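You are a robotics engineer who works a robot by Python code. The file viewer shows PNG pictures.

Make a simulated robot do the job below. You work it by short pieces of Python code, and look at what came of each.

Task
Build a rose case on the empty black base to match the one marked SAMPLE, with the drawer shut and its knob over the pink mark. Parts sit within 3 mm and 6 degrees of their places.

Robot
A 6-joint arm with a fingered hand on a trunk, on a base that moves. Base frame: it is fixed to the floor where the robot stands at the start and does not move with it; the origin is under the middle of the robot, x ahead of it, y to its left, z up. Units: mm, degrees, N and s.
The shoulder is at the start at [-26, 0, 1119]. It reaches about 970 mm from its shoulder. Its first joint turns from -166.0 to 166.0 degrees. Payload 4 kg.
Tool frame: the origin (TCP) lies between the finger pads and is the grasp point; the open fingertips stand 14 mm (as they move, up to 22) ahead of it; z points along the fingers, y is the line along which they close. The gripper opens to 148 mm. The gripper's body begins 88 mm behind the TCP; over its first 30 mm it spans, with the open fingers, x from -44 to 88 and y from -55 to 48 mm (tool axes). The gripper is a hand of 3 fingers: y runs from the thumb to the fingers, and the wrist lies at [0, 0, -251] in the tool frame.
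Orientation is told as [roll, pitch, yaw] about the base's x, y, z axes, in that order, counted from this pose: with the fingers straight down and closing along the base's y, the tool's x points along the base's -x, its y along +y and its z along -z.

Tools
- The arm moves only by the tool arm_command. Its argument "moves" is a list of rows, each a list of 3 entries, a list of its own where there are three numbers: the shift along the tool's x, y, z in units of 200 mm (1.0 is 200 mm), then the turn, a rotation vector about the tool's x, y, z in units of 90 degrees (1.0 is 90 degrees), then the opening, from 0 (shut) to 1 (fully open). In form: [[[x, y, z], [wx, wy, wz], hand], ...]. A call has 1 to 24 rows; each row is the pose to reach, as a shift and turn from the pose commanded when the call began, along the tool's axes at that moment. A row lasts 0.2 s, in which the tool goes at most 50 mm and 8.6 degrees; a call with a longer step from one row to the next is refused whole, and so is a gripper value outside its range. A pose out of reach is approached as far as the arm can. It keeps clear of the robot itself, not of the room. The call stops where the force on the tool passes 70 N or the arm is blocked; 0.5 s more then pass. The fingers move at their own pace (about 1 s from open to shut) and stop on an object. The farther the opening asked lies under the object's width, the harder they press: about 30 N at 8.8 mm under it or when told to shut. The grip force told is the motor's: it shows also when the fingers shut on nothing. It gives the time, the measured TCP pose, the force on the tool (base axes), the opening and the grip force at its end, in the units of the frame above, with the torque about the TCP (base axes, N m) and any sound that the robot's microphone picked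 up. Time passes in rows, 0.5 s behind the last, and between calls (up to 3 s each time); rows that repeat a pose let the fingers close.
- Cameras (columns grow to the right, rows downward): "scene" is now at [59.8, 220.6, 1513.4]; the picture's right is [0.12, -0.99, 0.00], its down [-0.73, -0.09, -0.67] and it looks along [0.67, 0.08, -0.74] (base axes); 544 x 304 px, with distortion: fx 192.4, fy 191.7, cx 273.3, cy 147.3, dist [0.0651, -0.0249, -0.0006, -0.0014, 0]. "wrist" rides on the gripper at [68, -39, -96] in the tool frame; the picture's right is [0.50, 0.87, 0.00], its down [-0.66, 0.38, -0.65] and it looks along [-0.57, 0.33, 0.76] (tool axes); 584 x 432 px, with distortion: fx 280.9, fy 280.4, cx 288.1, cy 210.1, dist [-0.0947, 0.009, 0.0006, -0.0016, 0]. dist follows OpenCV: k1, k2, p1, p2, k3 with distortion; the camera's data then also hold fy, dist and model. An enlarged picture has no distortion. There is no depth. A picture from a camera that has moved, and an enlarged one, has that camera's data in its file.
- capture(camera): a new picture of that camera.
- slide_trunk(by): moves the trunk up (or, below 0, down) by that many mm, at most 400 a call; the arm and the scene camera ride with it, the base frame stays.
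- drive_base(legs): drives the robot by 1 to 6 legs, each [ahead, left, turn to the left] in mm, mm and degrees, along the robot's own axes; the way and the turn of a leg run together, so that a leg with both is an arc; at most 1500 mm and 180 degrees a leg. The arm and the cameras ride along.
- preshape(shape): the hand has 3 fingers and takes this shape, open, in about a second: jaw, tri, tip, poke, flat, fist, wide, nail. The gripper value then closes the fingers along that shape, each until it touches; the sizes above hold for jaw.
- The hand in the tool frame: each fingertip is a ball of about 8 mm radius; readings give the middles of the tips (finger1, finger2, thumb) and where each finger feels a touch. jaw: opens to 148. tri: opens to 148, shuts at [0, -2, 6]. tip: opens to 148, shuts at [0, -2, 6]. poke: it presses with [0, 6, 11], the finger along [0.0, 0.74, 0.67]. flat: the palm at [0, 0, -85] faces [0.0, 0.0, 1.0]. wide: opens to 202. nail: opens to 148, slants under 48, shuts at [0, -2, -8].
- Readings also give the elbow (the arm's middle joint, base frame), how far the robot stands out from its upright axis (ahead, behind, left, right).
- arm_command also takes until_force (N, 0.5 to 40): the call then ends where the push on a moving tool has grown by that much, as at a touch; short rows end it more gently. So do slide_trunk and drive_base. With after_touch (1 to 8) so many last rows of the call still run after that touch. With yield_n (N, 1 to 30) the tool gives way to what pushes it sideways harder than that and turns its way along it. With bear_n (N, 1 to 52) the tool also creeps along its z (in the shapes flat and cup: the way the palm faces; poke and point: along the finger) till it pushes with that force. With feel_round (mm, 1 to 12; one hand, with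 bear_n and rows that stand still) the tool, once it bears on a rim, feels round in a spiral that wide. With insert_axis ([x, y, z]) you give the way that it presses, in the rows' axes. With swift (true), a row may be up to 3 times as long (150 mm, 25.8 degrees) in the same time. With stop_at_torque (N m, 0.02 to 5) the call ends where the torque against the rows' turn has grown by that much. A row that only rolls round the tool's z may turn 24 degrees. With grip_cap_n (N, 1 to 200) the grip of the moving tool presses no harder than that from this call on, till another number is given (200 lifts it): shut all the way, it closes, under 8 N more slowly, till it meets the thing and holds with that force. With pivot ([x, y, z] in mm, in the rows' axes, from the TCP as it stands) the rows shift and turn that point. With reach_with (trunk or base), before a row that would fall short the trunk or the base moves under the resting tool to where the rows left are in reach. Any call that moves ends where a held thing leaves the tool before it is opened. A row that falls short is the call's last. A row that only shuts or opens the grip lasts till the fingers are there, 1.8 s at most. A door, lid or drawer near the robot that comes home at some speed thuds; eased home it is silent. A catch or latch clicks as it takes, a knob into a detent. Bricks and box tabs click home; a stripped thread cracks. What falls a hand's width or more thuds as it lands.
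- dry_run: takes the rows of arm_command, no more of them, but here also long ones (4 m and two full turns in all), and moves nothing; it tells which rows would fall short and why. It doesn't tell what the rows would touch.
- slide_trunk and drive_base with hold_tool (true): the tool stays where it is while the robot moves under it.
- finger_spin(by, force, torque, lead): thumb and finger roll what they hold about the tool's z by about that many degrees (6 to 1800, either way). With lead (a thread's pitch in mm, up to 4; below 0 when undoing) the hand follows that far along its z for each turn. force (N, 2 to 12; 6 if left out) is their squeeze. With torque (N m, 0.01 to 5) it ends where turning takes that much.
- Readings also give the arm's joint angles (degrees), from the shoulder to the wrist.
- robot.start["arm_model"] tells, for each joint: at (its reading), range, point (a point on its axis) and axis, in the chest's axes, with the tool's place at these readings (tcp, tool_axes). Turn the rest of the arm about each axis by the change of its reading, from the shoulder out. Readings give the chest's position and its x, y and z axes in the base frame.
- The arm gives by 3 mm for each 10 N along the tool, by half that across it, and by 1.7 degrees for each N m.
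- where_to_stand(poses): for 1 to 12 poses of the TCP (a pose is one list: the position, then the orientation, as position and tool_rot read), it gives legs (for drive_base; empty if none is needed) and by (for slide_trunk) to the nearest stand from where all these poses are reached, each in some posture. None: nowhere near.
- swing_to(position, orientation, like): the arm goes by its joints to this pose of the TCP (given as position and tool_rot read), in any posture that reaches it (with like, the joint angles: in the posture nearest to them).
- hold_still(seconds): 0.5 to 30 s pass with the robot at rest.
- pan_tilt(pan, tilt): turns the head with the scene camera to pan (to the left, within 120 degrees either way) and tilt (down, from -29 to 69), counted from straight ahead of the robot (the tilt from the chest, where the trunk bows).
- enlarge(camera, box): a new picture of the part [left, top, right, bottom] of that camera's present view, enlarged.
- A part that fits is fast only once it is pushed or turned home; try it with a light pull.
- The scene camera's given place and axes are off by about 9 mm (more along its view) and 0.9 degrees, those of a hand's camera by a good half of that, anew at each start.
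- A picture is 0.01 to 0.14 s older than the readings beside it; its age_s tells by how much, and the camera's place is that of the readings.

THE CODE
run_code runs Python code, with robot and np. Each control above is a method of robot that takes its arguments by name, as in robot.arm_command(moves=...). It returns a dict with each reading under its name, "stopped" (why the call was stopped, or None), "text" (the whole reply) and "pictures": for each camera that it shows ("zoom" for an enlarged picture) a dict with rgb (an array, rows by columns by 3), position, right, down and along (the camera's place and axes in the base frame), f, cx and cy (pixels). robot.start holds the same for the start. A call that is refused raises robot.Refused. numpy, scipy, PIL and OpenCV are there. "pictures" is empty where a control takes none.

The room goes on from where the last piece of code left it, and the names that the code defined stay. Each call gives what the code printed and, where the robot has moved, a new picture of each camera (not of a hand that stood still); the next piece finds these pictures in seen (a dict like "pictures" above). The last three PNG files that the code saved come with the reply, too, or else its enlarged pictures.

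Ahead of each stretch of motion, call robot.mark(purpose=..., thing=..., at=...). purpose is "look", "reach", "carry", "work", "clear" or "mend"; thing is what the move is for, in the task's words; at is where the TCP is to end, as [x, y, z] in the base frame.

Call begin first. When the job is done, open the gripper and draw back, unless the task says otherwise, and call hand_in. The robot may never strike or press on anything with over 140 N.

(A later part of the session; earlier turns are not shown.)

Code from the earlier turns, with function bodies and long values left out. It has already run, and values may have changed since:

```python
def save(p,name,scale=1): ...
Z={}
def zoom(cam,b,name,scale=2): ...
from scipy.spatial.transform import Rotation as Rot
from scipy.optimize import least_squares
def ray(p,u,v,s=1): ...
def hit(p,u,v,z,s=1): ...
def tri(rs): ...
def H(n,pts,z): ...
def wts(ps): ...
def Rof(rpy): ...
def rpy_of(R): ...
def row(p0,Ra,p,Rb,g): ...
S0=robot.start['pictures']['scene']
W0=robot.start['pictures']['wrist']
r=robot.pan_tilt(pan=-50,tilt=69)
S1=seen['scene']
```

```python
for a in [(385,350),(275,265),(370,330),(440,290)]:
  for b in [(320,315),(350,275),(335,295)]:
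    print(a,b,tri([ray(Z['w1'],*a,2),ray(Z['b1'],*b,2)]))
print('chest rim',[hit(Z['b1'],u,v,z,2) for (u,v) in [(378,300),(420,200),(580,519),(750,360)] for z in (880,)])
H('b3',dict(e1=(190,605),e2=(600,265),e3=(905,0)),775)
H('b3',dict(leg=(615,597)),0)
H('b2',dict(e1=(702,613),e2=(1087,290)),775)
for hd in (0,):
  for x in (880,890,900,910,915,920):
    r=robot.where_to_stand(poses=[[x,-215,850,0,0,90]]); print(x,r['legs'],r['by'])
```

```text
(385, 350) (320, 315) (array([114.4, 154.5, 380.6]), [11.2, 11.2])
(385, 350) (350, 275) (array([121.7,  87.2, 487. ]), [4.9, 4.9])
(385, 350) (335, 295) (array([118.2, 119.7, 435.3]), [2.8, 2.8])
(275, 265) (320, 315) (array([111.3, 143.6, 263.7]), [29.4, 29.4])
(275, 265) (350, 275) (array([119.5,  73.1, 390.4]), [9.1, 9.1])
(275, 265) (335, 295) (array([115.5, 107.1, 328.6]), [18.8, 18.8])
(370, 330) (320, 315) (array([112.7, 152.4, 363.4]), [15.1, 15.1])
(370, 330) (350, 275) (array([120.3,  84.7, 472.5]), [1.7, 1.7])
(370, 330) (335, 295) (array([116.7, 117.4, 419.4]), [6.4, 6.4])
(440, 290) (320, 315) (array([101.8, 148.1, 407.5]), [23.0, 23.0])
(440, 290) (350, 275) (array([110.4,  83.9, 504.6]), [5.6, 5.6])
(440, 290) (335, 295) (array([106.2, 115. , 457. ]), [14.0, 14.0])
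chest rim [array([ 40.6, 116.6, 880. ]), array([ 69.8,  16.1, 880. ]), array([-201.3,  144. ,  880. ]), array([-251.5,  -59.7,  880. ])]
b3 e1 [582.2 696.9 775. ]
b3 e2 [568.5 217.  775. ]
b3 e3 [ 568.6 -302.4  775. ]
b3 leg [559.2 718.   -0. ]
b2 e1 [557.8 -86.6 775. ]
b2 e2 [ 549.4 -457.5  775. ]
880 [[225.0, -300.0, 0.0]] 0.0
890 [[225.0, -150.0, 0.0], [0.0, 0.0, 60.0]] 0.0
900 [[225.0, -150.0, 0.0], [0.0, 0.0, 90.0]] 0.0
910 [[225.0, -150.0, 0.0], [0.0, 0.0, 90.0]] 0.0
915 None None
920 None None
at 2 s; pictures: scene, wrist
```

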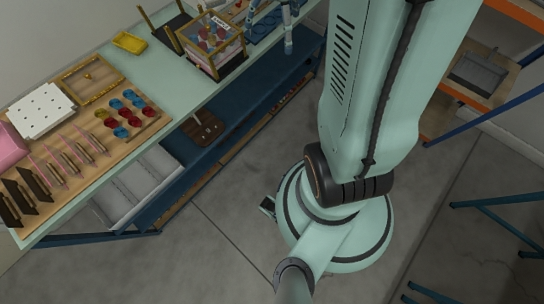

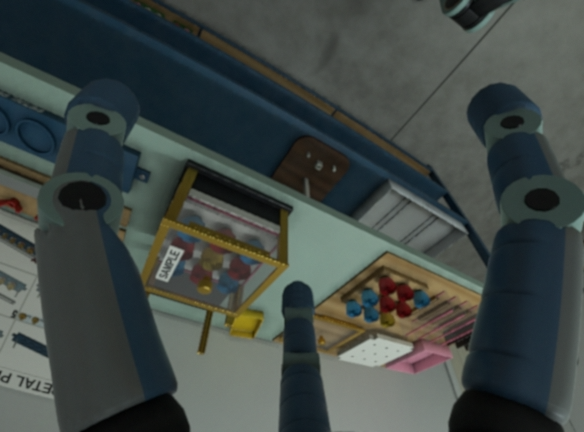

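```python
print('wheel',hit(Z['w1'],120,185,20,2), hit(Z['w1'],90,150,60,2))
Z['w2']=zoom('wrist',[315,290,465,402],'a.png')
Z['w3']=zoom('wrist',[315,240,485,367],'b.png')
Z['b4']=zoom('scene',[0,80,85,145],'c.png')
```

```text
wheel [ 63.7 111.1  20. ] [68.  66.8 60. ]
at 2 s; pictures: a.png, b.png, c.png
```

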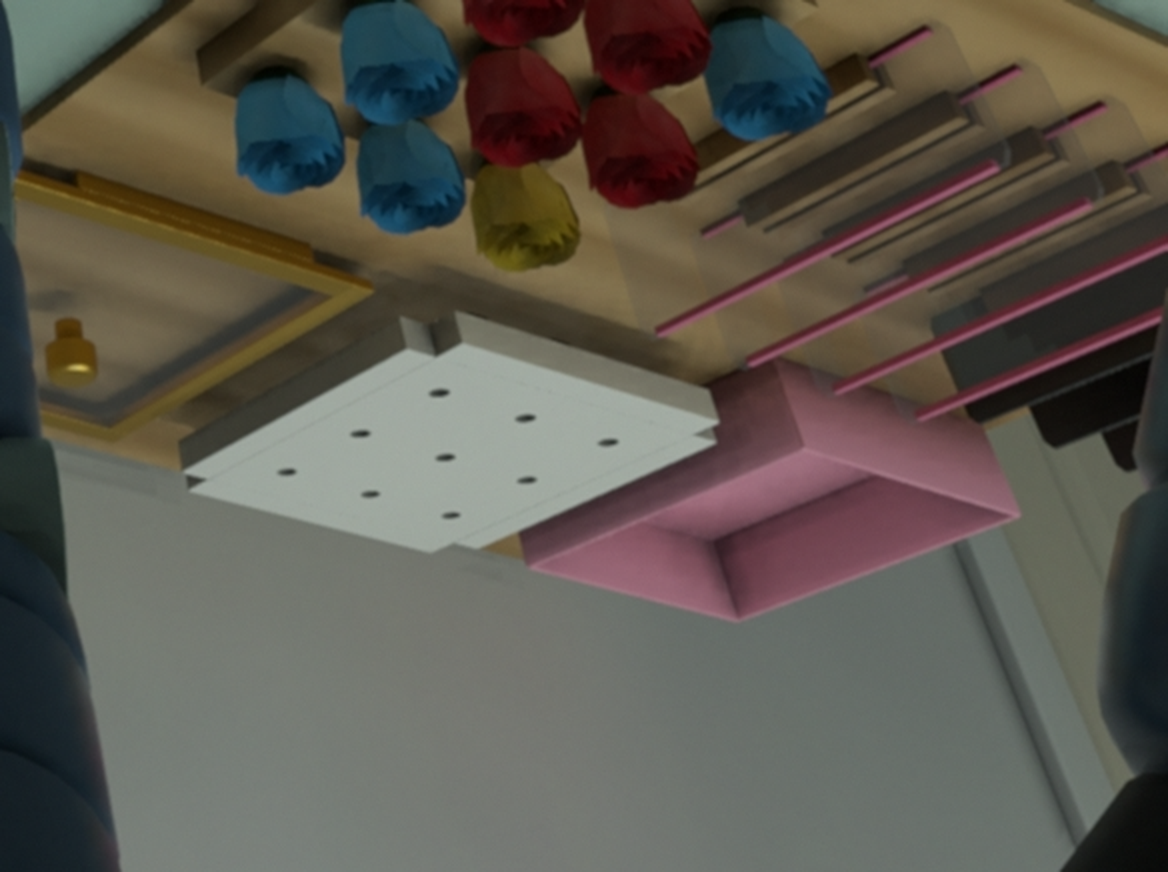

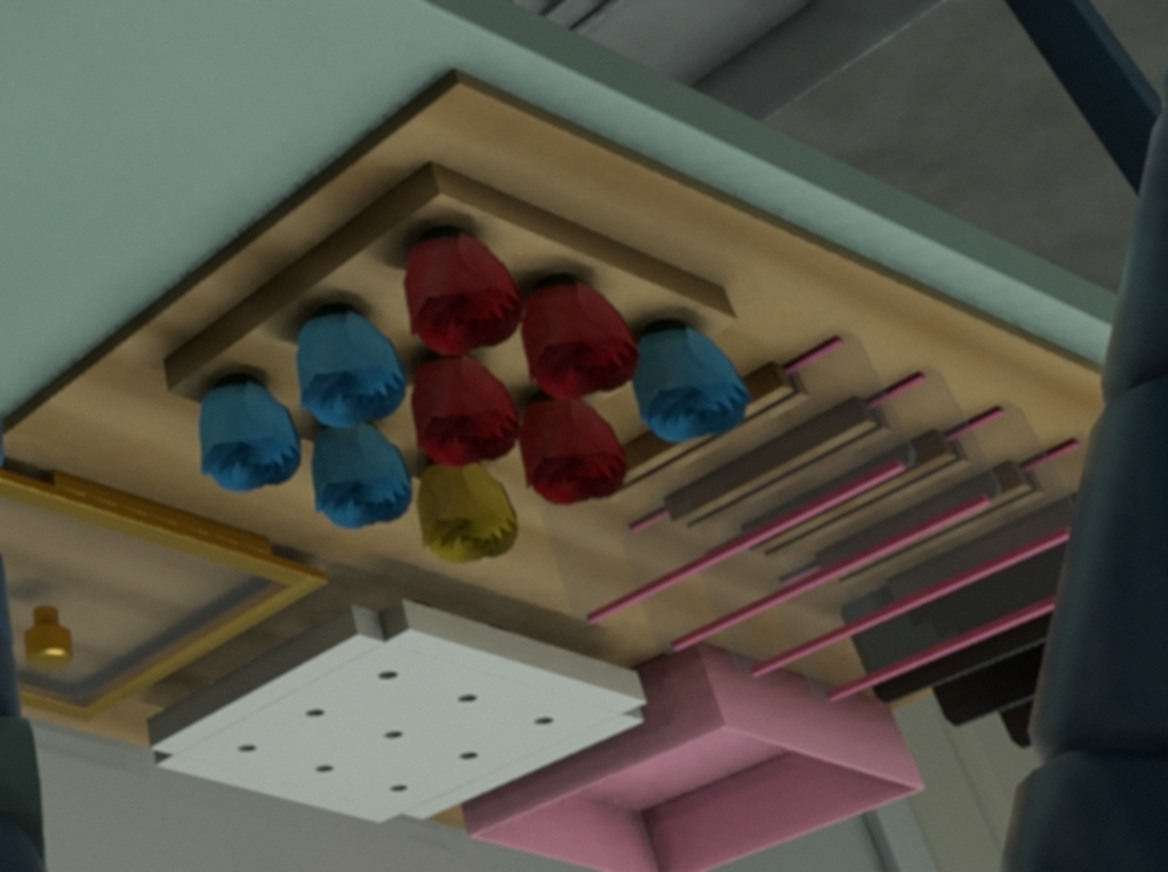

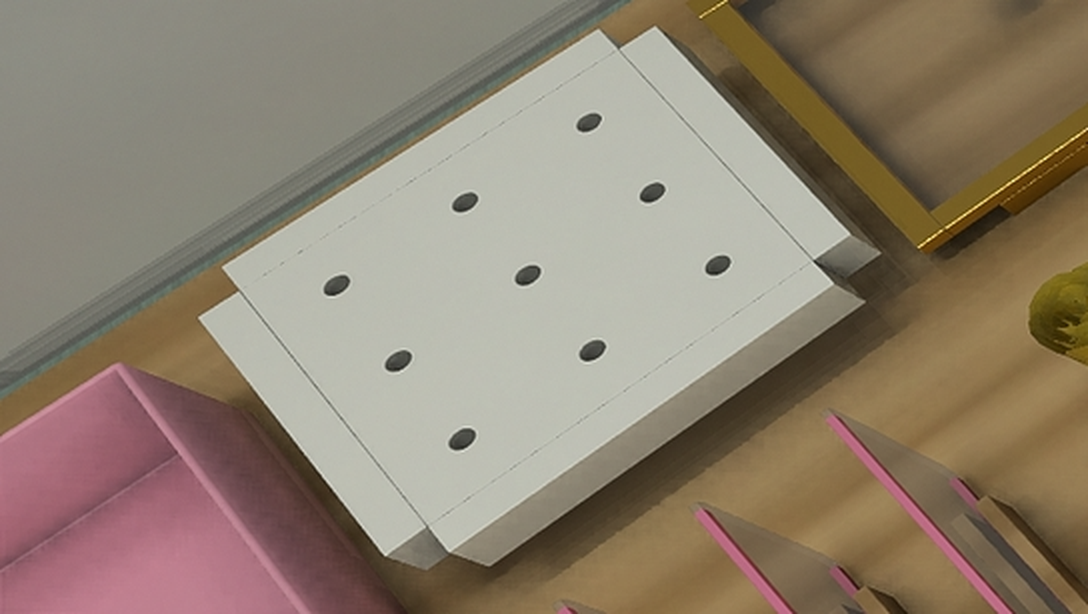

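```python
OBS=[]  # (picname, ptname, u, v, scale)
CAM={k:('wrist' if k in('s3','w1','w2','w3') else 'scene') for k in Z}
def add(pic,s=2,**pts):
    for k,(u,v) in pts.items(): OBS.append((pic,k,u,v,s))
add('k2',pNL=(489,398),pNR=(837,432),pRN=(878,411),pRF=(920,200),pFL=(580,150),pFR=(891,178),pLN=(461,373),pLF=(541,167),
    hFL=(614,205),hFM=(720,215),hFR=(826,225),hML=(591,272),hMM=(700,282),hMR=(810,293),hNL=(566,343),hNM=(679,354),hNR=(792,365),
    dNL=(53,358),dNR=(388,391),dFL=(184,132),dFR=(486,159),dNRb=(401,462),pNRb=(835,457),pNLb=(491,422))
add('b4',pNL=(449,551),pNR=(834,284),pRN=(853,235),pRF=(657,27),pFR=(600,30),pFL=(222,267),pLF=(198,318),pLN=(385,556),
    hFL=(337,285),hFM=(465,202),hFR=(589,122),hML=(398,361),hMM=(527,275),hMR=(652,192),hNL=(462,439),hNM=(592,350),hNR=(718,265),dFR=(119,364),pNRb=(866,301),pNLb=(489,567),lNL=(922,247))
add('w2',pNR=(463,344),pNL=(717,424),pRN=(408,348),pRF=(184,471),pFR=(189,489),pFL=(430,552),pLN=(716,441),
    hNR=(439,393),hNM=(526,418),hNL=(608,442),hMR=(360,433),hMM=(445,457),hML=(527,480),hFR=(287,471),hFM=(370,494),hFL=(451,515),
    dNR=(805,448),dNL=(1018,516),dFL=(738,619),dFR=(529,568),dNRb=(775,362),pNRb=(455,312),pNLb=(711,391),lNL=(374,290))
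add('s1',sNL=(402,352),sNR=(858,405),sFL=(315,58),sFR=(706,94),sbNL=(277,510),sbNR=(715,562),sbFL=(217,208))
add('b2',sNL=(665,378),sNR=(902,204),sFL=(437,220),sFR=(680,55),sbNL=(720,546),sbNR=(938,370),sbFL=(511,388),bFL=(280,229),bNL=(471,370))
add('s3',sNL=(918,546),sNR=(328,328),sFL=(682,793),sbNR=(442,63),sbNL=(939,290))
add('s2',bFL=(283,251),bNL=(333,523))
add('k3',brNR=(697,605),rbNL=(391,504),rbNR=(663,532),lNL=(419,210))
add('w3',brNR=(458,82),rbNR=(440,192),rbNL=(735,317))
add('b3',brNR=(652,200))
CAL={'scene':np.zeros(6),'wrist':np.zeros(6)}
def campose(p,c):
    R=np.array([p['right'],p['down'],p['along']],float).T
    U,_,Vt=np.linalg.svd(R);R=U@Vt
    return np.array(p['position'],float)+R@c[3:], R@Rot.from_rotvec(np.radians(c[:3])).as_matrix()
def proj(p,X,cam,s=1,c=None):
    o,R=campose(p,CAL[cam] if c is None else c)
    Y=(np.atleast_2d(X)-o)@R; x=Y[:,0]/Y[:,2];y=Y[:,1]/Y[:,2]
    if p.get('dist') is not None:
        k1,k2,p1,p2,k3=p['dist'];r2=x*x+y*y;k=1+k1*r2+k2*r2**2+k3*r2**3
        x,y=x*k+2*p1*x*y+p2*(r2+2*x*x),y*k+p1*(r2+2*y*y)+2*p2*x*y
    u=p['f']*x+p['cx'];v=p.get('fy',p['f'])*y+p['cy']
    return np.stack([(u+.5)*s-.5,(v+.5)*s-.5],1)
def cray(n,u,v,s=2):
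    p=dict(Z[n]);o,R=campose(p,CAL[CAM[n]]);p.update(position=o,right=R[:,0],down=R[:,1],along=R[:,2]);return ray(p,u,v,s)
def chit(n,u,v,z,s=2):
    o,d=cray(n,u,v,s);return o+d*(z-o[2])/d[2]
PT={}
def bundle(levels=(),extra=None,verbose=True):
    names=sorted({o[1] for o in OBS if sum(q[1]==o[1] for q in OBS)>1})
    X0=[]
    for n in names:
        X0.append(PT[n] if n in PT else tri([cray(o[0],o[2],o[3],o[4]) for o in OBS if o[1]==n])[0])
    ix={n:i for i,n in enumerate(names)}
    ob=[o for o in OBS if o[1] in ix]
    pics=sorted({o[0] for o in ob})
    grp={pn:[o for o in ob if o[0]==pn] for pn in pics}
    def f(x):
        c={'scene':x[:6],'wrist':x[6:12]};X=x[12:].reshape(-1,3);r=[]
        for pn,g in grp.items():
            s=g[0][4]
            r.append(((proj(Z[pn],X[[ix[o[1]] for o in g]],CAM[pn],s,c[CAM[pn]])-np.array([o[2:4] for o in g]))/1.5).ravel())
        r.append(x[:6]/np.array([.6,.6,.6,5,5,8]));r.append(x[6:12]/np.array([.35,.35,.35,3,3,5]))
        for L in levels:
            z=np.array([X[ix[n],2] for n in L if n in ix]);r.append((z-z.mean())/0.3)
        if extra: r.append(extra(lambda n:X[ix[n]],c))
        return np.concatenate(r)
    sol=least_squares(f,np.concatenate([CAL['scene'],CAL['wrist'],np.ravel(X0)]),loss='soft_l1')
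    CAL['scene']=sol.x[:6];CAL['wrist']=sol.x[6:12]
    for n in names: PT[n]=sol.x[12:].reshape(-1,3)[ix[n]]
    C=np.linalg.inv(sol.jac.T@sol.jac);sd=np.sqrt(np.diag(C))
    print('cal',np.round(sol.x[:12],2).tolist(),'\nsd',np.round(sd[:12],2).tolist(),'rms',np.sqrt(np.mean(sol.fun**2)))
    for o in ob:
        e=proj(Z[o[0]],PT[o[1]],CAM[o[0]],o[4])[0]-o[2:4]
        if np.linalg.norm(e)>4: print('  bad',o[:2],e)
    if verbose:
        for n in names: print(n,PT[n],sd[12:].reshape(-1,3)[ix[n]])
LEV=[['pNL','pNR','pRN','pRF','pFL','pFR','pLN','pLF']+['h'+a+b for a in 'FMN' for b in 'LMR'],['dNL','dNR','dFL','dFR'],['sNL','sNR','sFL','sFR'],['sbNL','sbNR','sbFL','bFL','bNL'],['rbNL','rbNR']]
bundle(LEV)
```

```text
cal [-0.22, 0.73, -0.24, 2.62, 1.68, 27.58, -0.52, 0.09, -0.1, -0.36, 0.47, -2.12] 
sd [0.09, 0.12, 0.18, 1.88, 2.32, 3.77, 0.1, 0.17, 0.19, 2.96, 2.61, 4.55] rms 0.8541015830112912
  bad ('s1', 'sbNL') [8.9 0.1]
  bad ('b2', 'sNL') [-2.5  6.6]
  bad ('b2', 'sNR') [ 0.7 -4.2]
  bad ('b2', 'sbNL') [-1.9  4.5]
  bad ('b2', 'bNL') [-6.   4.9]
bFL [ 949.2 -113.7  797.6] [6.9 4.  5.9]
bNL [ 757.9 -109.7  797.6] [5.7 4.3 5.9]
brNR [542.3 112.9 793.9] [3.6 2.8 5.5]
dFL [961.3 646.2 836.8] [6.5 5.1 5.9]
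dFR [959.2 501.1 836.8] [6.4 4.6 5.9]
dNL [797.9 650.3 836.7] [5.3 4.6 5.9]
dNR [794.4 504.5 836.8] [5.2 4.1 5.9]
dNRb [791.9 503.2 800.4] [5.2 4.1 6. ]
hFL [941.3 437.2 830.3] [5.9 4.3 5.7]
hFM [940.7 387.8 830.3] [6.  4.2 5.7]
hFR [939.7 338.5 830.2] [6.  4.1 5.7]
hML [892.1 438.2 830.3] [5.6 4.1 5.7]
hMM [891.6 388.9 830.3] [5.6 4.  5.7]
hMR [890.7 339.3 830.2] [5.7 3.9 5.7]
hNL [842.9 439.2 830.3] [5.3 3.9 5.7]
hNM [842.  389.7 830.3] [5.3 3.8 5.7]
hNR [841.3 340.2 830.3] [5.3 3.7 5.7]
lNL [818.  290.9 807.4] [5.2 3.6 5.7]
pFL [981.9 461.1 830.2] [6.2 4.5 5.7]
pFR [978.6 313.  830.2] [6.3 4.2 5.7]
pLF [966.3 477.1 830.3] [6.1 4.5 5.7]
pLN [818.4 479.7 830.3] [5.1 3.9 5.7]
pNL [803.5 464.2 830.3] [5.  3.8 5.7]
pNLb [801.4 464.1 818.3] [5.1 3.9 5.8]
pNR [800.7 316.2 830.3] [5.1 3.6 5.7]
pNRb [800.2 316.1 817.4] [5.  3.6 5.7]
pRF [962.7 297.7 830.3] [6.2 4.1 5.7]
pRN [815.2 300.  830.3] [5.2 3.6 5.7]
rbNL [579.4 280.  808.1] [3.6 2.9 5.5]
rbNR [577.4 132.8 808.1] [3.8 2.9 5.5]
sFL [ 720.9 -125.7  916.5] [5.  3.5 5.1]
sFR [ 718.7 -307.6  916.6] [5.5 4.2 5.1]
sNL [ 541.6 -124.5  916.6] [4.  3.1 5.1]
sNR [ 538.6 -304.6  916.6] [4.6 3.6 5.1]
sbFL [ 726.3 -119.7  797.6] [5.5 3.6 5.9]
sbNL [ 536.8 -117.8  797.6] [4.2 3.2 5.9]
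sbNR [ 532.9 -309.2  797.7] [4.8 3.7 5.9]
at 2 s; pictures: none, as the robot has not moved
```

```python
def CH(n,z,s=2,**pts):
    for k,(u,v) in pts.items(): print(n,k,chit(n,u,v,z,s))
CH('f1',790,tl=(134,75),e2=(600,131),e3=(1087,188))
CH('b3',790,e1=(190,605),e2=(600,265),e3=(905,0))
CH('f1',0,leg=(281,325)); CH('b3',0,leg=(615,597))
print('shelf tray corner',tri([cray('f1',531,253),cray('b3',693,378)]))
print('knee',tri([cray('w1',370,330),cray('b1',350,275)]),tri([cray('w1',385,350),cray('b1',335,295)]))
CH('k1',797,d1=(125,416),d2=(238,430),d3=(353,443),p1=(473,456),p2=(590,469),p3=(707,483),p4=(827,497),d1f=(266,160),d3f=(472,178))
```

```text
f1 tl [532.7 683.2 790. ]
f1 e2 [523.9 176.8 790. ]
f1 e3 [ 517.2 -304.4  790. ]
b3 e1 [536.9 646.5 790. ]
b3 e2 [525.9 201.1 790. ]
b3 e3 [ 527.7 -284.9  790. ]
f1 leg [540.6 692.3  -0. ]
b3 leg [531.3 687.7   0. ]
shelf tray corner (array([512.2, 244.5, 488.1]), [6.5, 6.5])
knee (array([116.6,  78.1, 482.9]), [11.8, 11.8]) (array([114.4, 111.9, 446.7]), [7.9, 7.9])
k1 d1 [579.8 641.9 797. ]
k1 d2 [578.5 592.8 797. ]
k1 d3 [577.8 543.4 797. ]
k1 p1 [577.4 492.5 797. ]
k1 p2 [576.8 443.2 797. ]
k1 p3 [575.7 394.2 797. ]
k1 p4 [574.8 344.5 797. ]
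k1 d1f [733.4 636.8 797. ]
k1 d3f [734.  538.7 797. ]
at 2 s; pictures: none, as the robot has not moved
```

```python
LAST={}
def rep(r,full=False):
    global LAST
    LAST=r
    if full: print(r['text'])
    else: print('t',r['t'],'pos',r['position'],'rot',r['tool_rot'],'F',r['wrist_force'],'T',r['torque'],'w',r['grip_width'],'ff',r['finger_force'],'stop',r['stopped'],'\n  q',r['joint angles'],'tips',r['fingertips'], {k:v for k,v in r.items() if k not in robot.start and k!='pictures'})
    return r
robot.mark(purpose='reach',thing='stand at the bench between the kit and the empty base',at=[669,-138,1068])
rep(robot.pan_tilt(pan=-12,tilt=56))
rep(robot.drive_base(legs=[[340,110,0]]),True)
```

```text
t 3.1 pos [329.3, -248.2, 1068.1] rot [0.1, 0.0, 0.0] F [0.1, 0.1, 0.0] T [0.02, 0.02, 0.0] w 147.8 ff 0.1 stop None 
  q [37.4, 6.8, 0.0, 109.7, 5.7, 57.3, -130.2] tips [[71.5, 41.0, 6.9], [-71.1, 40.4, 6.2], [0.4, -81.6, 6.3]] {}
t: 9.5
position: [594.1, -157.7, 1068.9]
tool_rot: [0.1, 0.0, 0.1]
wrist_force: [0.6, -0.9, 0.3]
torque: [-0.02, 0.03, 0.03]
grip_width: 147.8
finger_force: 0.1
shape: jaw
fingertips: [[71.5, 41.0, 6.9], [-71.1, 40.4, 6.2], [0.4, -81.6, 6.3]]
joint angles: [37.4, 6.8, 0.0, 109.7, 5.7, 57.3, -130.2]
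elbow: [355.3, 40.0, 1473.9]
trunk travel left (down, up): [-269.0, 48.0]
robot x, y, heading: [264.6, 94.6, -0.0]
stands out: [412.0, 282.0, 347.0, 339.0]
chest position: [208.3, 90.7, 1122.3]
chest axes: [[0.9904, 0.0007, -0.1382], [-0.0007, 1.0, 0.0], [0.1382, 0.0001, 0.9904]]
head pan, tilt: [-12.0, 55.9]
stops so far: 1
stopped in leg 1: the robot was blocked (the scanner: something stands in the base's way); the commanded pose is now the measured one
at 10 s; pictures: scene, wrist
```

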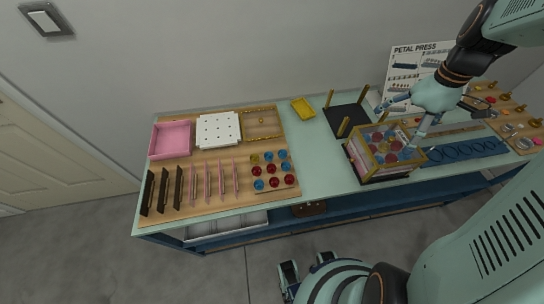

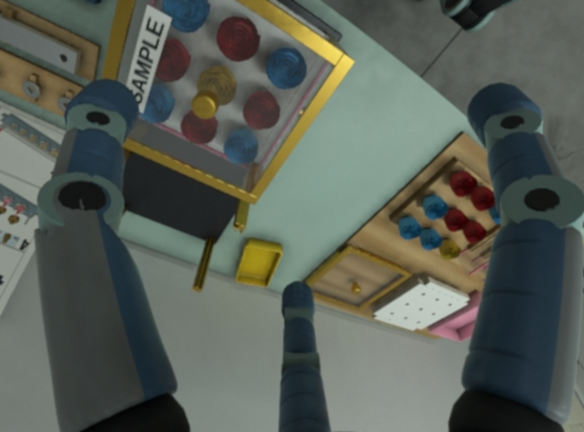

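```python
def zz(n,cam,b,f=None,scale=2):
    p=robot.enlarge(camera=cam,box=b)['pictures']['zoom'];Z[n]=p;CAM[n]=cam
    if f: save(p,f,scale)
    return p
zz('w4','wrist',[100,130,300,300],'a.png')
zz('s4','scene',[315,80,430,190],'b.png')
zz('w5','wrist',[100,0,380,210],'c.png')
```

```text
at 10 s; pictures: a.png, b.png, c.png
```

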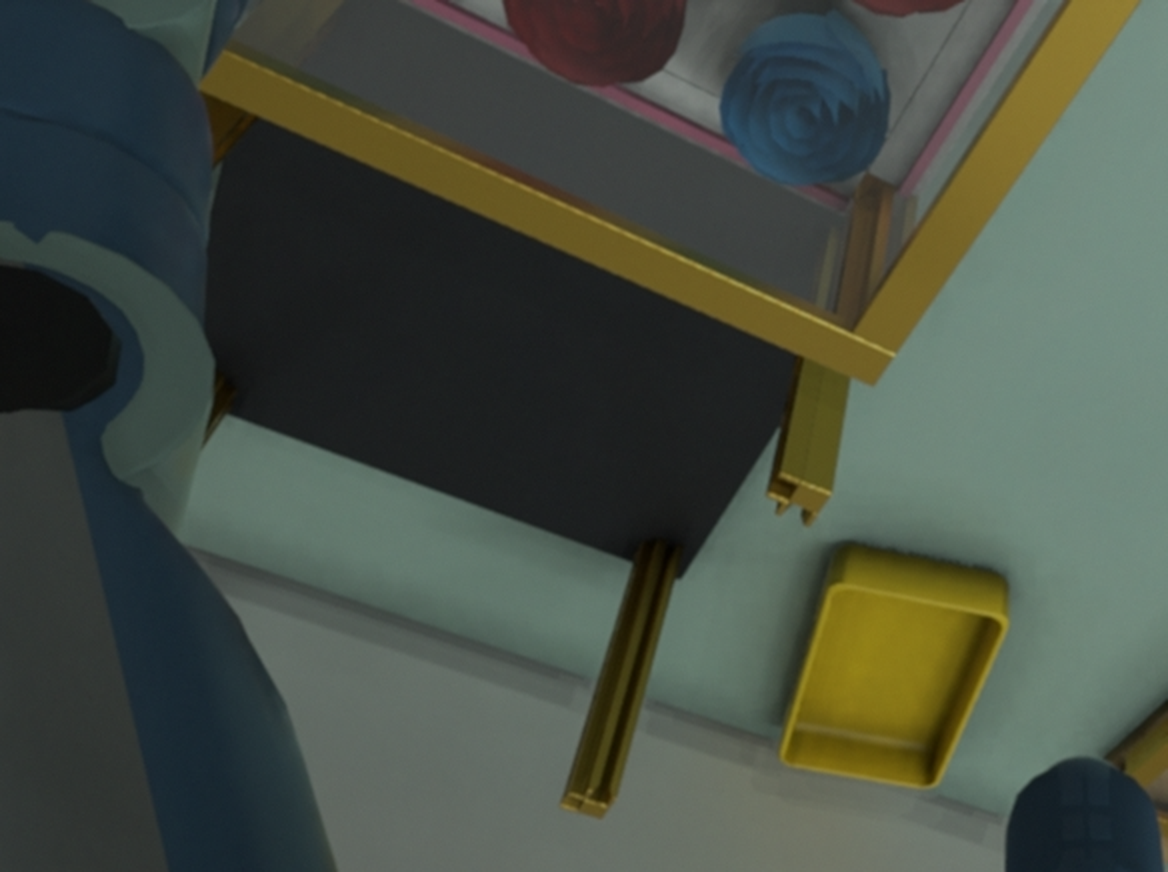

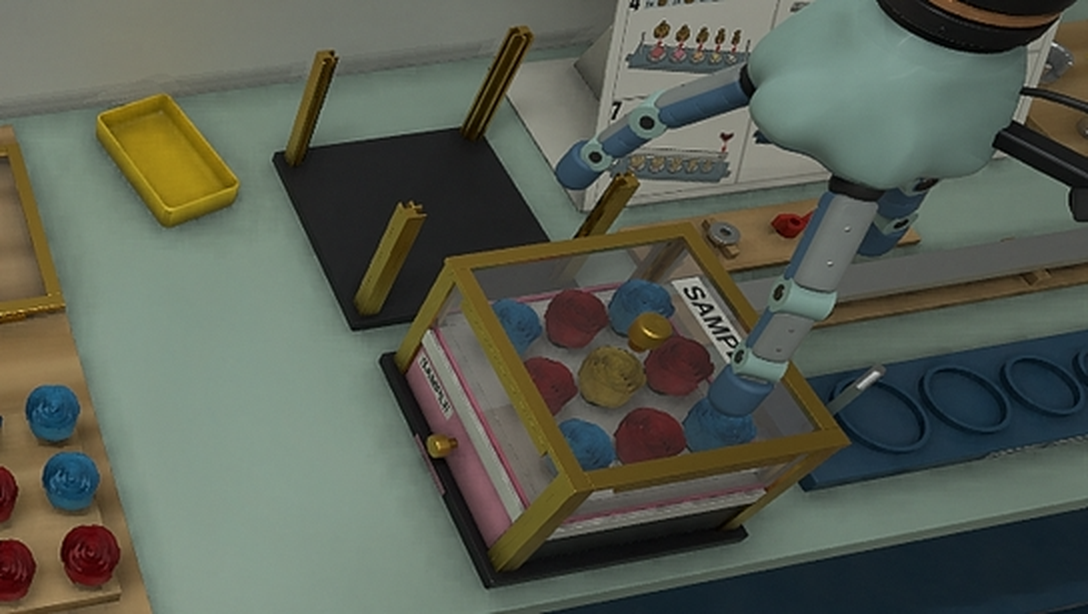

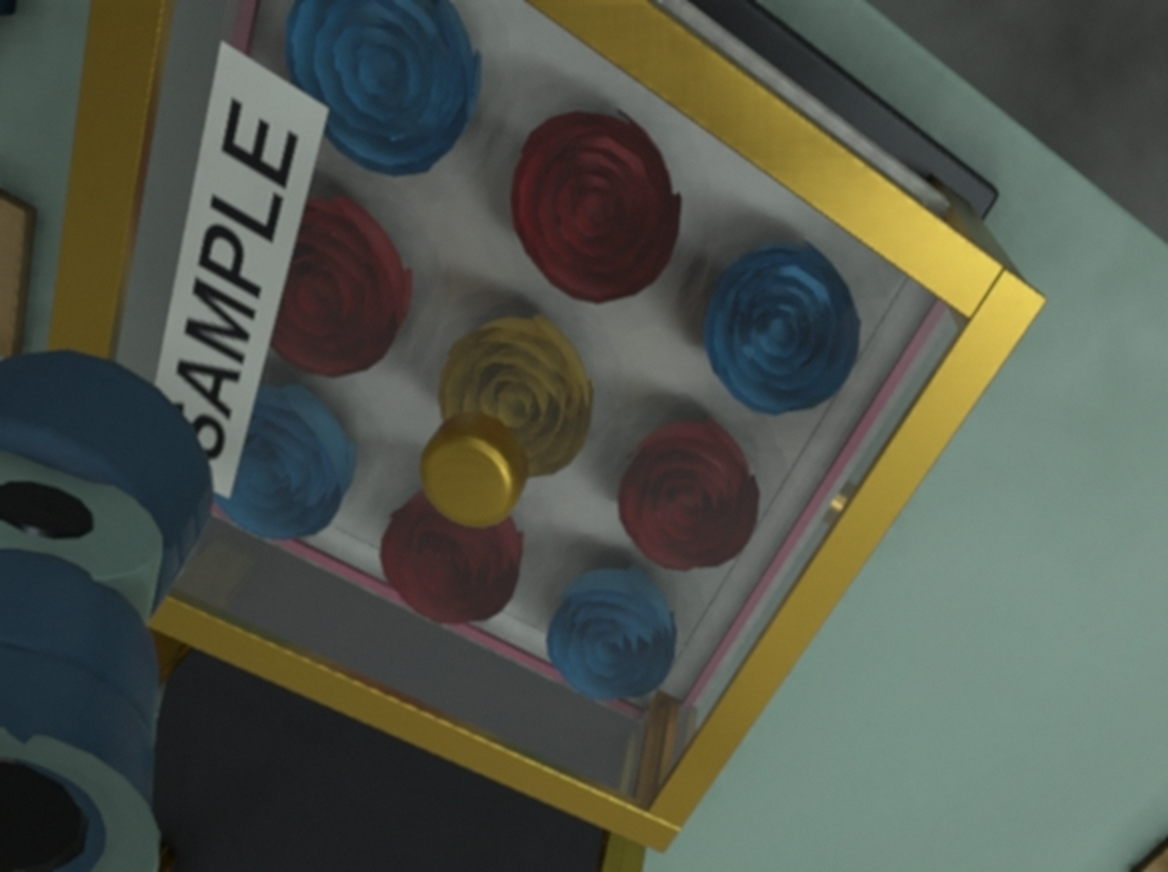

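```python
zz('s5','scene',[320,82,385,140],'a.png')
zz('s6','scene',[335,135,385,185],'b.png')
zz('w6','wrist',[175,185,275,295],'c.png')
```

```text
at 10 s; pictures: a.png, b.png, c.png
```

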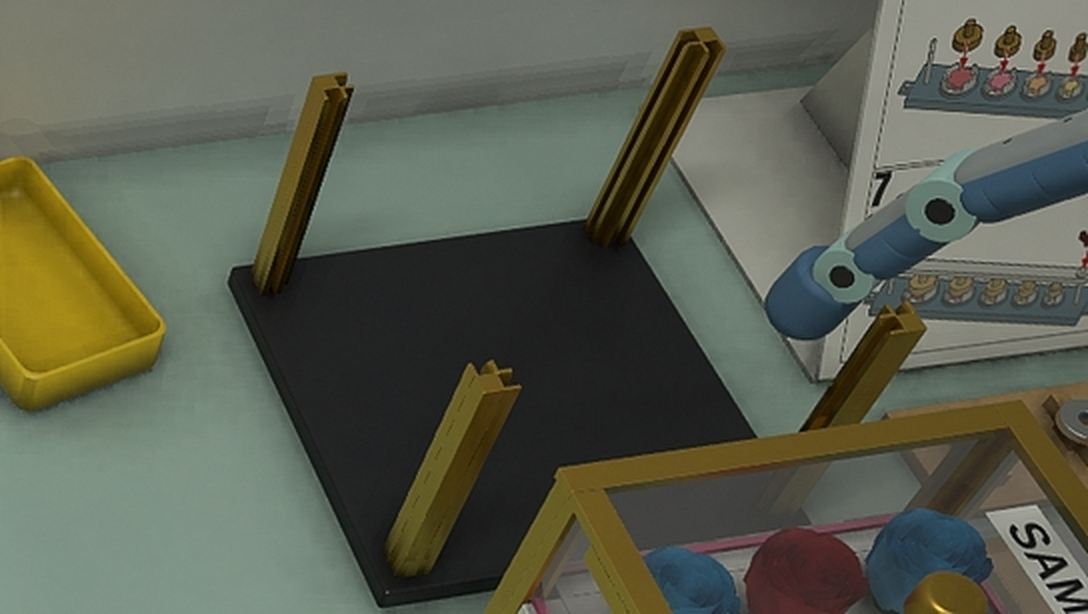

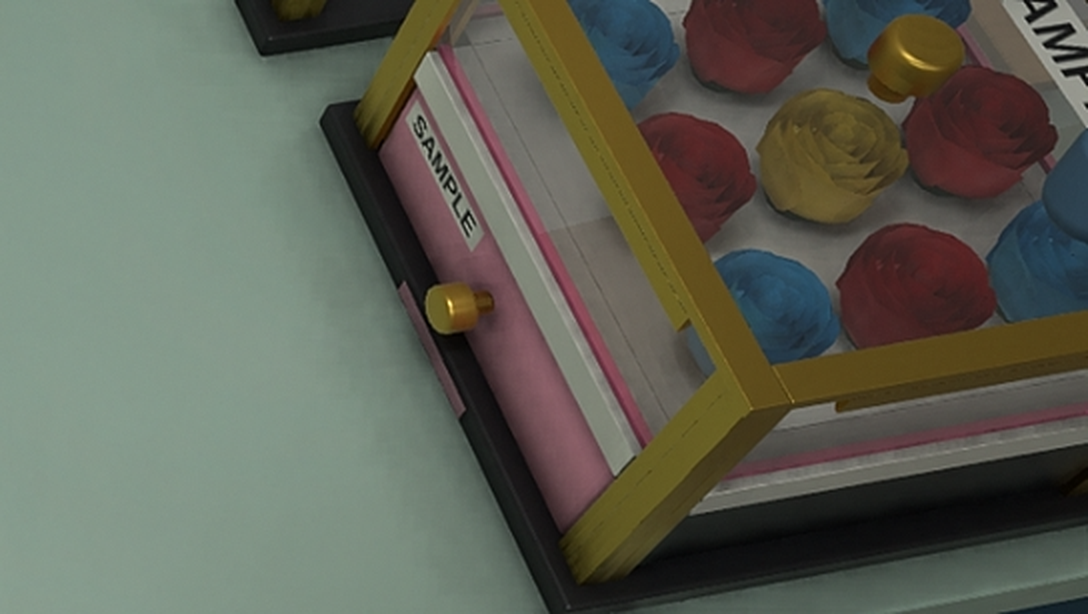

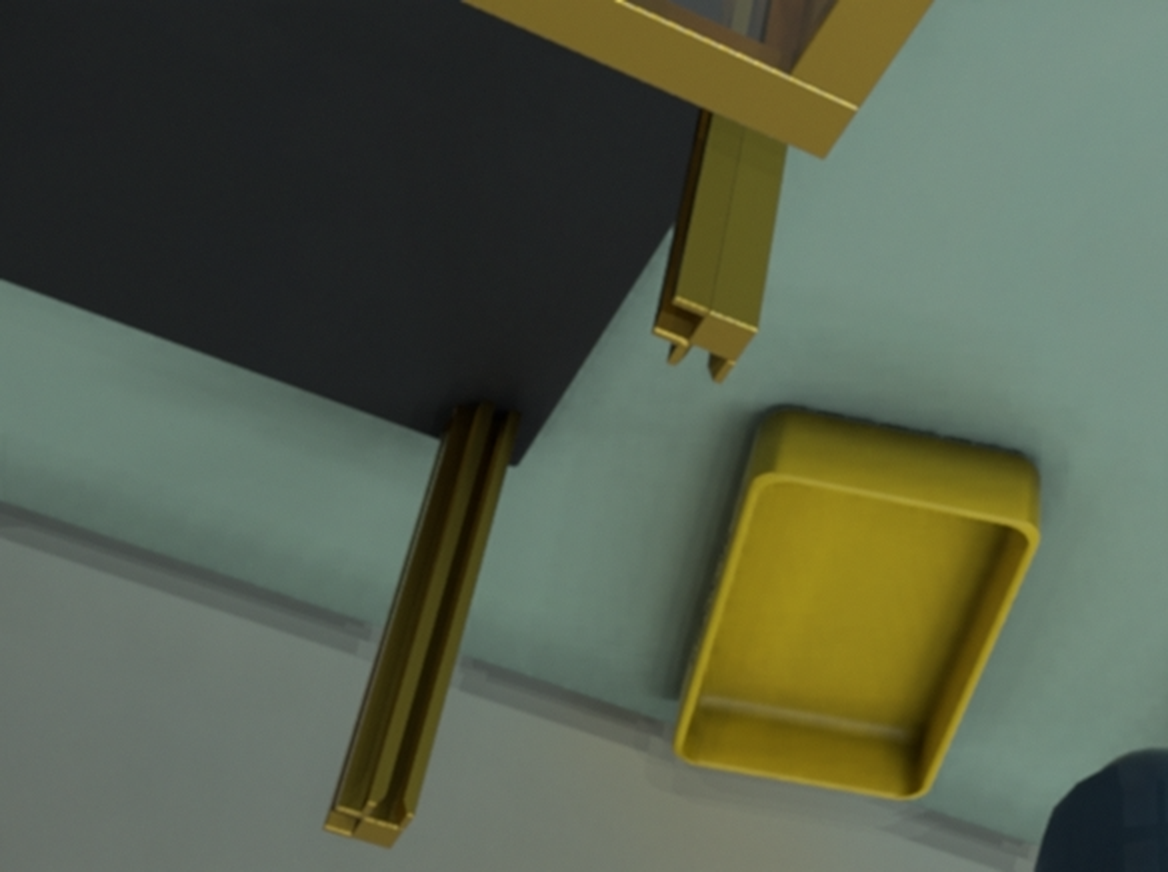

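```python
zz('k4','scene',[135,152,245,222],'a.png')
zz('k5','scene',[143,103,248,166],'b.png')
zz('w7','wrist',[295,235,485,350],'c.png')
```

```text
at 10 s; pictures: a.png, b.png, c.png
```

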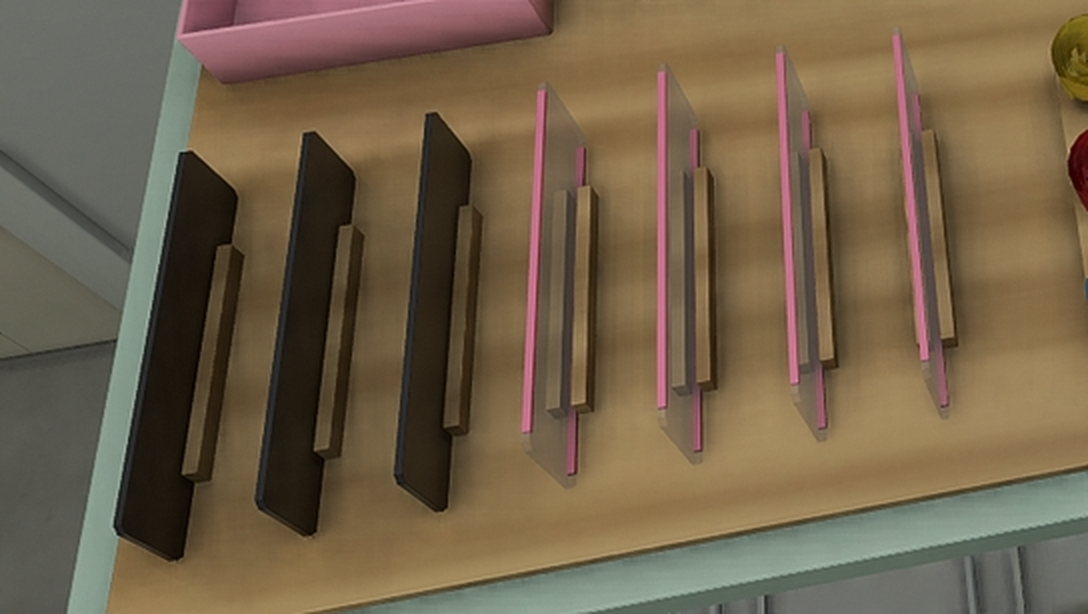

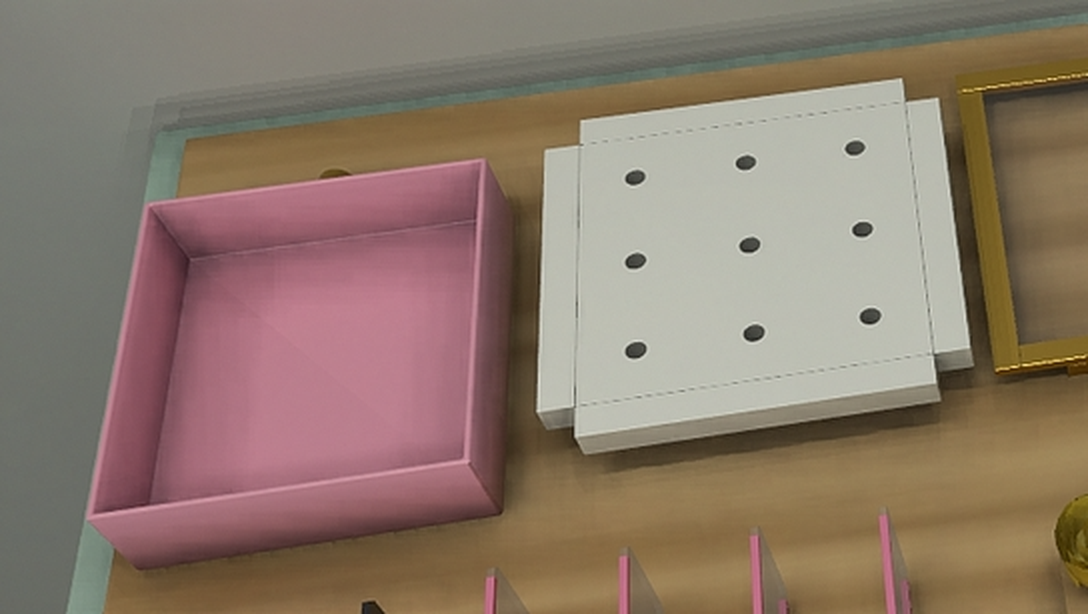

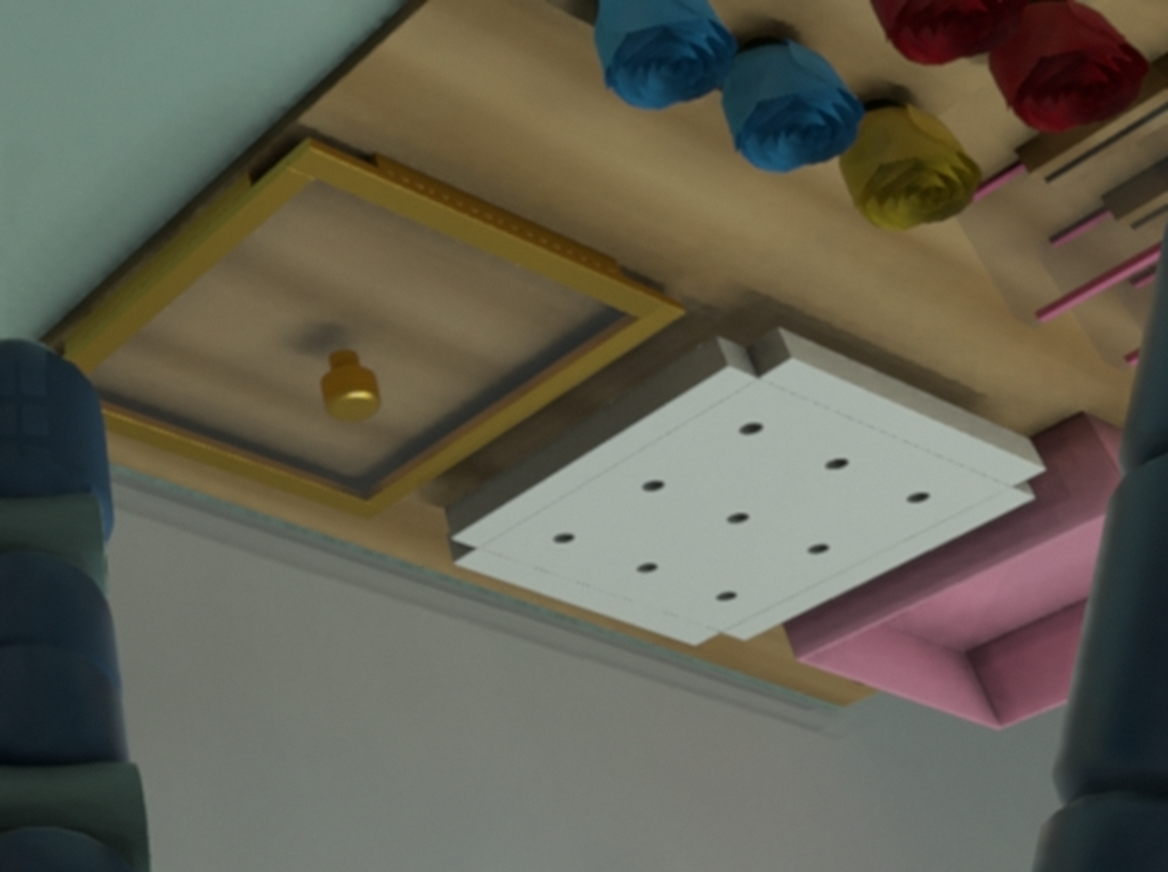

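```python
add('k5',pNL=(575,434),pNR=(937,383),pRN=(972,349),pRF=(939,98),pFL=(581,120),pFR=(902,79),pLN=(537,412),pLF=(545,150),
    hFL=(634.5,177.5),hFM=(745.5,162.5),hFR=(855,147.5),hML=(635,261),hMM=(749.5,244.5),hMR=(862.5,229.5),hNL=(635.5,350),hNM=(754,333),hNR=(870,316),
    dNL=(88,518),dNR=(470,461),dFL=(148,204),dFR=(486,159),dNRb=(501,514),pNRb=(941,401),pNLb=(585,454))
add('w7',pNR=(793,357),pNL=(1045,468),pRN=(727,366),pRF=(451,538),pFR=(456,563),pFL=(697,645),pLN=(1034,497),pLF=(745,641),
    hNR=(751,428.5),hNM=(837,463.5),hNL=(918,497),hMR=(653,485.5),hMM=(737.5,518),hML=(818.5,549),hFR=(564,538.5),hFM=(647,567.5),hFL=(726,596),
    dFL=(1000,728),dFR=(798,659),dNRb=(1084,413),pNRb=(779,327),pNLb=(1030,437),lNL=(686,313))
OBS[:]=[o for o in OBS if o[1] not in('sbNL','sbNR')]
add('s5',bFL=(232,268),bNL=(383,594))
add('w6',bFL=(519,465))
add('w5',sNL=(1046,299),sFL=(663,852)) if False else None
add('k4',d1NT=(117,528),d1FT=(186,152),d2NT=(259,503),d2FT=(310,132),d3NT=(398,478),d3FT=(431,113),d1NB=(176,559),d2NB=(310,535),d3NB=(441,511),dNL=(177,37),dNRb=(552,31))
add('k1',d1NT=(94,352),d1FT=(241,90),d2NT=(211,364),d2FT=(346,100),d3NT=(331,376),d3FT=(453,111),d1NB=(125,416),d2NB=(238,430),d3NB=(353,443))
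LEV+= [['d1NT','d1FT','d2NT','d2FT','d3NT','d3FT'],['d1NB','d2NB','d3NB','dNRb']]
bundle(LEV)
```

```text
cal [-0.04, 0.55, -0.4, 7.53, -3.88, 18.99, -0.76, -0.02, -0.32, -8.99, 1.51, -9.25] 
sd [0.06, 0.04, 0.05, 2.24, 3.02, 4.51, 0.05, 0.1, 0.06, 2.56, 2.72, 4.77] rms 0.8230070613784414
  bad ('b2', 'sNL') [-1.4  9.7]
  bad ('b2', 'bNL') [-5.1  5.4]
  bad ('s2', 'bNL') [ 4.8 -0.1]
  bad ('k3', 'brNR') [-0.5  5.8]
  bad ('k3', 'rbNR') [-0.4  5.1]
bFL [ 966.3 -120.4  799.7] [1.9 2.1 5.2]
bNL [ 770.2 -116.8  799.6] [1.6 2.3 5.2]
brNR [548.6 108.9 796.2] [1.3 2.1 5.2]
d1FT [742.4 640.8 844.2] [1.4 2.  5.1]
d1NB [584.1 643.8 801.8] [1.  1.9 5. ]
d1NT [584.  643.7 844.2] [1.1 2.  5.1]
d2FT [742.1 591.1 844.2] [1.4 2.  5.1]
d2NB [583.  594.  801.8] [0.9 1.9 5. ]
d2NT [583.3 593.9 844.2] [1.1 2.  5.1]
d3FT [741.4 541.4 844.2] [1.4 2.  5.1]
d3NB [582.4 544.2 801.8] [0.9 1.9 5. ]
d3NT [582.8 543.9 844.2] [1.2 2.  5.1]
dFL [972.6 651.1 840.9] [1.2 1.8 5. ]
dFR [971.1 504.1 840.9] [1.2 1.8 5. ]
dNL [805.7 654.1 840.7] [1.1 1.8 5. ]
dNR [803.1 506.3 840.8] [1.1 1.8 5. ]
dNRb [802.4 506.2 801.8] [1.2 1.8 5. ]
hFL [953.  439.3 834.3] [1.1 1.8 5. ]
hFM [952.5 389.3 834.3] [1.1 1.8 5. ]
hFR [951.8 339.2 834.3] [1.1 1.8 5. ]
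hML [902.8 440.1 834.3] [1.1 1.8 5. ]
hMM [902.5 390.  834.3] [1.1 1.8 5. ]
hMR [901.7 339.8 834.2] [1.1 1.8 5. ]
hNL [852.7 440.7 834.3] [1.  1.8 5. ]
hNM [852.  390.6 834.3] [1.1 1.8 5. ]
hNR [851.5 340.5 834.2] [1.1 1.8 5. ]
lNL [828.3 290.4 811.1] [1.2 1.9 5.1]
pFL [993.8 463.8 834.4] [1.2 1.7 5. ]
pFR [991.5 313.7 834.3] [1.2 1.8 5. ]
pLF [978.2 479.8 834.3] [1.1 1.7 5. ]
pLN [827.9 481.7 834.2] [1.  1.8 5. ]
pNL [812.5 465.9 834.3] [1.1 1.8 5. ]
pNLb [811.4 466.1 821.2] [1.  1.8 5. ]
pNR [810.  315.8 834.3] [1.1 1.9 5. ]
pNRb [810.1 315.9 820.8] [1.1 1.9 5.1]
pRF [975.8 297.9 834.3] [1.2 1.8 5. ]
pRN [825.4 299.5 834.2] [1.1 1.9 5. ]
rbNL [585.9 278.2 810.6] [1.2 2.1 5.2]
rbNR [584.  129.2 810.6] [1.3 2.1 5.2]
sFL [ 731.9 -132.   920.3] [1.7 2.2 5.3]
sFR [ 731.1 -317.5  920.3] [1.8 2.5 5.3]
sNL [ 548.4 -131.1  920.3] [1.5 2.3 5.3]
sNR [ 546.5 -313.9  920.2] [1.4 2.4 5.3]
sbFL [ 738.1 -126.4  799.6] [2.2 2.6 5.2]
at 10 s; pictures: none, as the robot has not moved
```

```python
from scipy.spatial.transform import Slerp
def cur(): return np.array(LAST['position'],float),Rof(LAST['tool_rot'])
GR=[1.0]
def plan(wps,vmax=45.,wmax=8.0,acc=14.,rad=50.,start=None):
    """wps: list of (pos, rpy or R, opening in mm or None). Rounded polyline, trapezoid timing -> list of (p,R,g)"""
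    p0,Ra=start or cur()
    P=[p0];Rs=[Ra];G=[GR[0]]
    for p,r,g in wps:
        P.append(np.array(p,float));Rs.append(Rs[-1] if r is None else (np.array(r) if np.ndim(r)==2 else Rof(r)));G.append(G[-1] if g is None else g/148.)
    n=len(P)-1
    L=[max(np.linalg.norm(P[i+1]-P[i]),np.degrees(Rot.from_matrix(Rs[i].T@Rs[i+1]).magnitude())*vmax/wmax,1e-3) for i in range(n)]
    S=np.concatenate([[0],np.cumsum(L)]);sl=Slerp(S,Rot.from_matrix(Rs));P=np.array(P)
    def lin(s): return np.array([np.interp(s,S,P[:,k]) for k in range(3)])
    def pos(s):
        for i in range(1,n):
            d=min(rad,L[i-1]/2,L[i]/2)
            if abs(s-S[i])<d:
                t=(s-S[i]+d)/(2*d);return (1-t)**2*lin(S[i]-d)+2*t*(1-t)*P[i]+t*t*lin(S[i]+d)
        return lin(s)
    N=1
    while True:
        v=np.array([min(vmax,acc*(i+1),acc*(N-i)) for i in range(N)])
        if v.sum()>=S[-1]: break
        N+=1
    ss=np.minimum(np.cumsum(v)*S[-1]/v.sum(),S[-1])
    return [(pos(s),sl([s]).as_matrix()[0],float(np.interp(s,S,G))) for s in ss]
def rows_of(pl,start=None):
    p0,Ra=start or cur();return [row(p0,Ra,p,R,g) for p,R,g in pl]
def dry(wps,**k):
    pl=plan(wps,**k);idx=np.unique(np.linspace(0,len(pl)-1,min(24,len(pl))).round().astype(int))
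    r=robot.dry_run(moves=rows_of([pl[i] for i in idx]));print(len(pl),'rows;',r['text']);return r
def go(wps,vmax=45.,wmax=8.0,acc=14.,rad=50.,**kw):
    pl=plan(wps,vmax,wmax,acc,rad);st=cur();i=0
    nch=-(-len(pl)//24);per=-(-len(pl)//nch)
    while i<len(pl):
        ch=pl[i:i+per];r=robot.arm_command(moves=rows_of(ch,st),**kw);GR[0]=ch[-1][2];i+=per
        global LAST;LAST=r
        if r['stopped']: print(r['text']);break
        st=(ch[-1][0],ch[-1][1])
    return rep(r)
wp=[([663,560,985],[0,0,-1],60),([663,645,910],None,45)]
dry(wp)
```

```text
21 rows; every row is in reach
fingertips at the last pose, as now bent (base frame): [[593.0, 687.0, 902.0], [735.0, 685.0, 902.0], [661.0, 563.0, 902.0]]
at 10 s; pictures: scene, wrist
```

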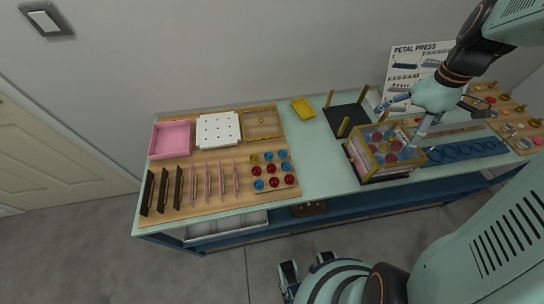

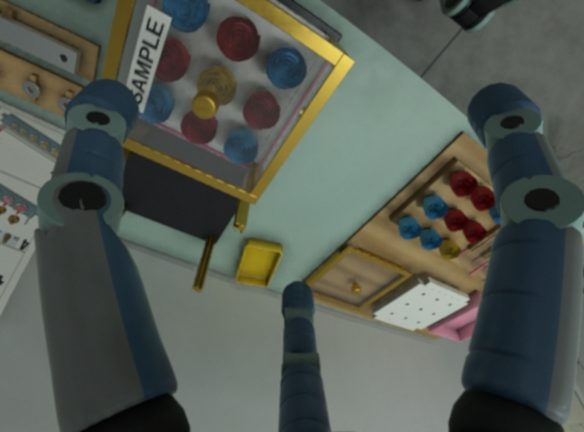

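```python
robot.mark(purpose='reach',thing='dark wall panel 1',at=[663,645,836])
r=go(wp)
print(r['text'])
```

```text
t 14.2 pos [662.6, 642.3, 908.5] rot [-0.2, -0.1, -1.0] F [-0.2, 0.4, 0.6] T [0.01, 0.0, -0.02] w 43.0 ff 0.1 stop None 
  q [-53.1, 61.8, 0.0, 41.8, -6.8, 71.8, -34.0] tips [[25.5, 15.0, 6.1], [-25.7, 15.5, 6.1], [-0.3, -28.8, 6.8]] {"joints allow a turn about the tool's z of": [200.0, -130.0], 'stops so far': 1}
t: 14.2
position: [662.6, 642.3, 908.5]
tool_rot: [-0.2, -0.1, -1.0]
wrist_force: [-0.2, 0.4, 0.6]
torque: [0.01, 0.0, -0.02]
grip_width: 43.0
finger_force: 0.1
shape: jaw
fingertips: [[25.5, 15.0, 6.1], [-25.7, 15.5, 6.1], [-0.3, -28.8, 6.8]]
joint angles: [-53.1, 61.8, 0.0, 41.8, -6.8, 71.8, -34.0]
elbow: [466.5, 366.3, 1232.6]
joints allow a turn about the tool's z of: [200.0, -130.0]
trunk travel left (down, up): [-269.0, 48.0]
robot x, y, heading: [264.6, 94.6, -0.0]
stands out: [464.0, 282.0, 608.0, 260.0]
chest position: [208.3, 90.6, 1122.4]
chest axes: [[0.9904, 0.0007, -0.1381], [-0.0007, 1.0, 0.0001], [0.1381, 0.0, 0.9904]]
head pan, tilt: [-12.0, 55.9]
stops so far: 1
at 14 s; pictures: scene, wrist
```

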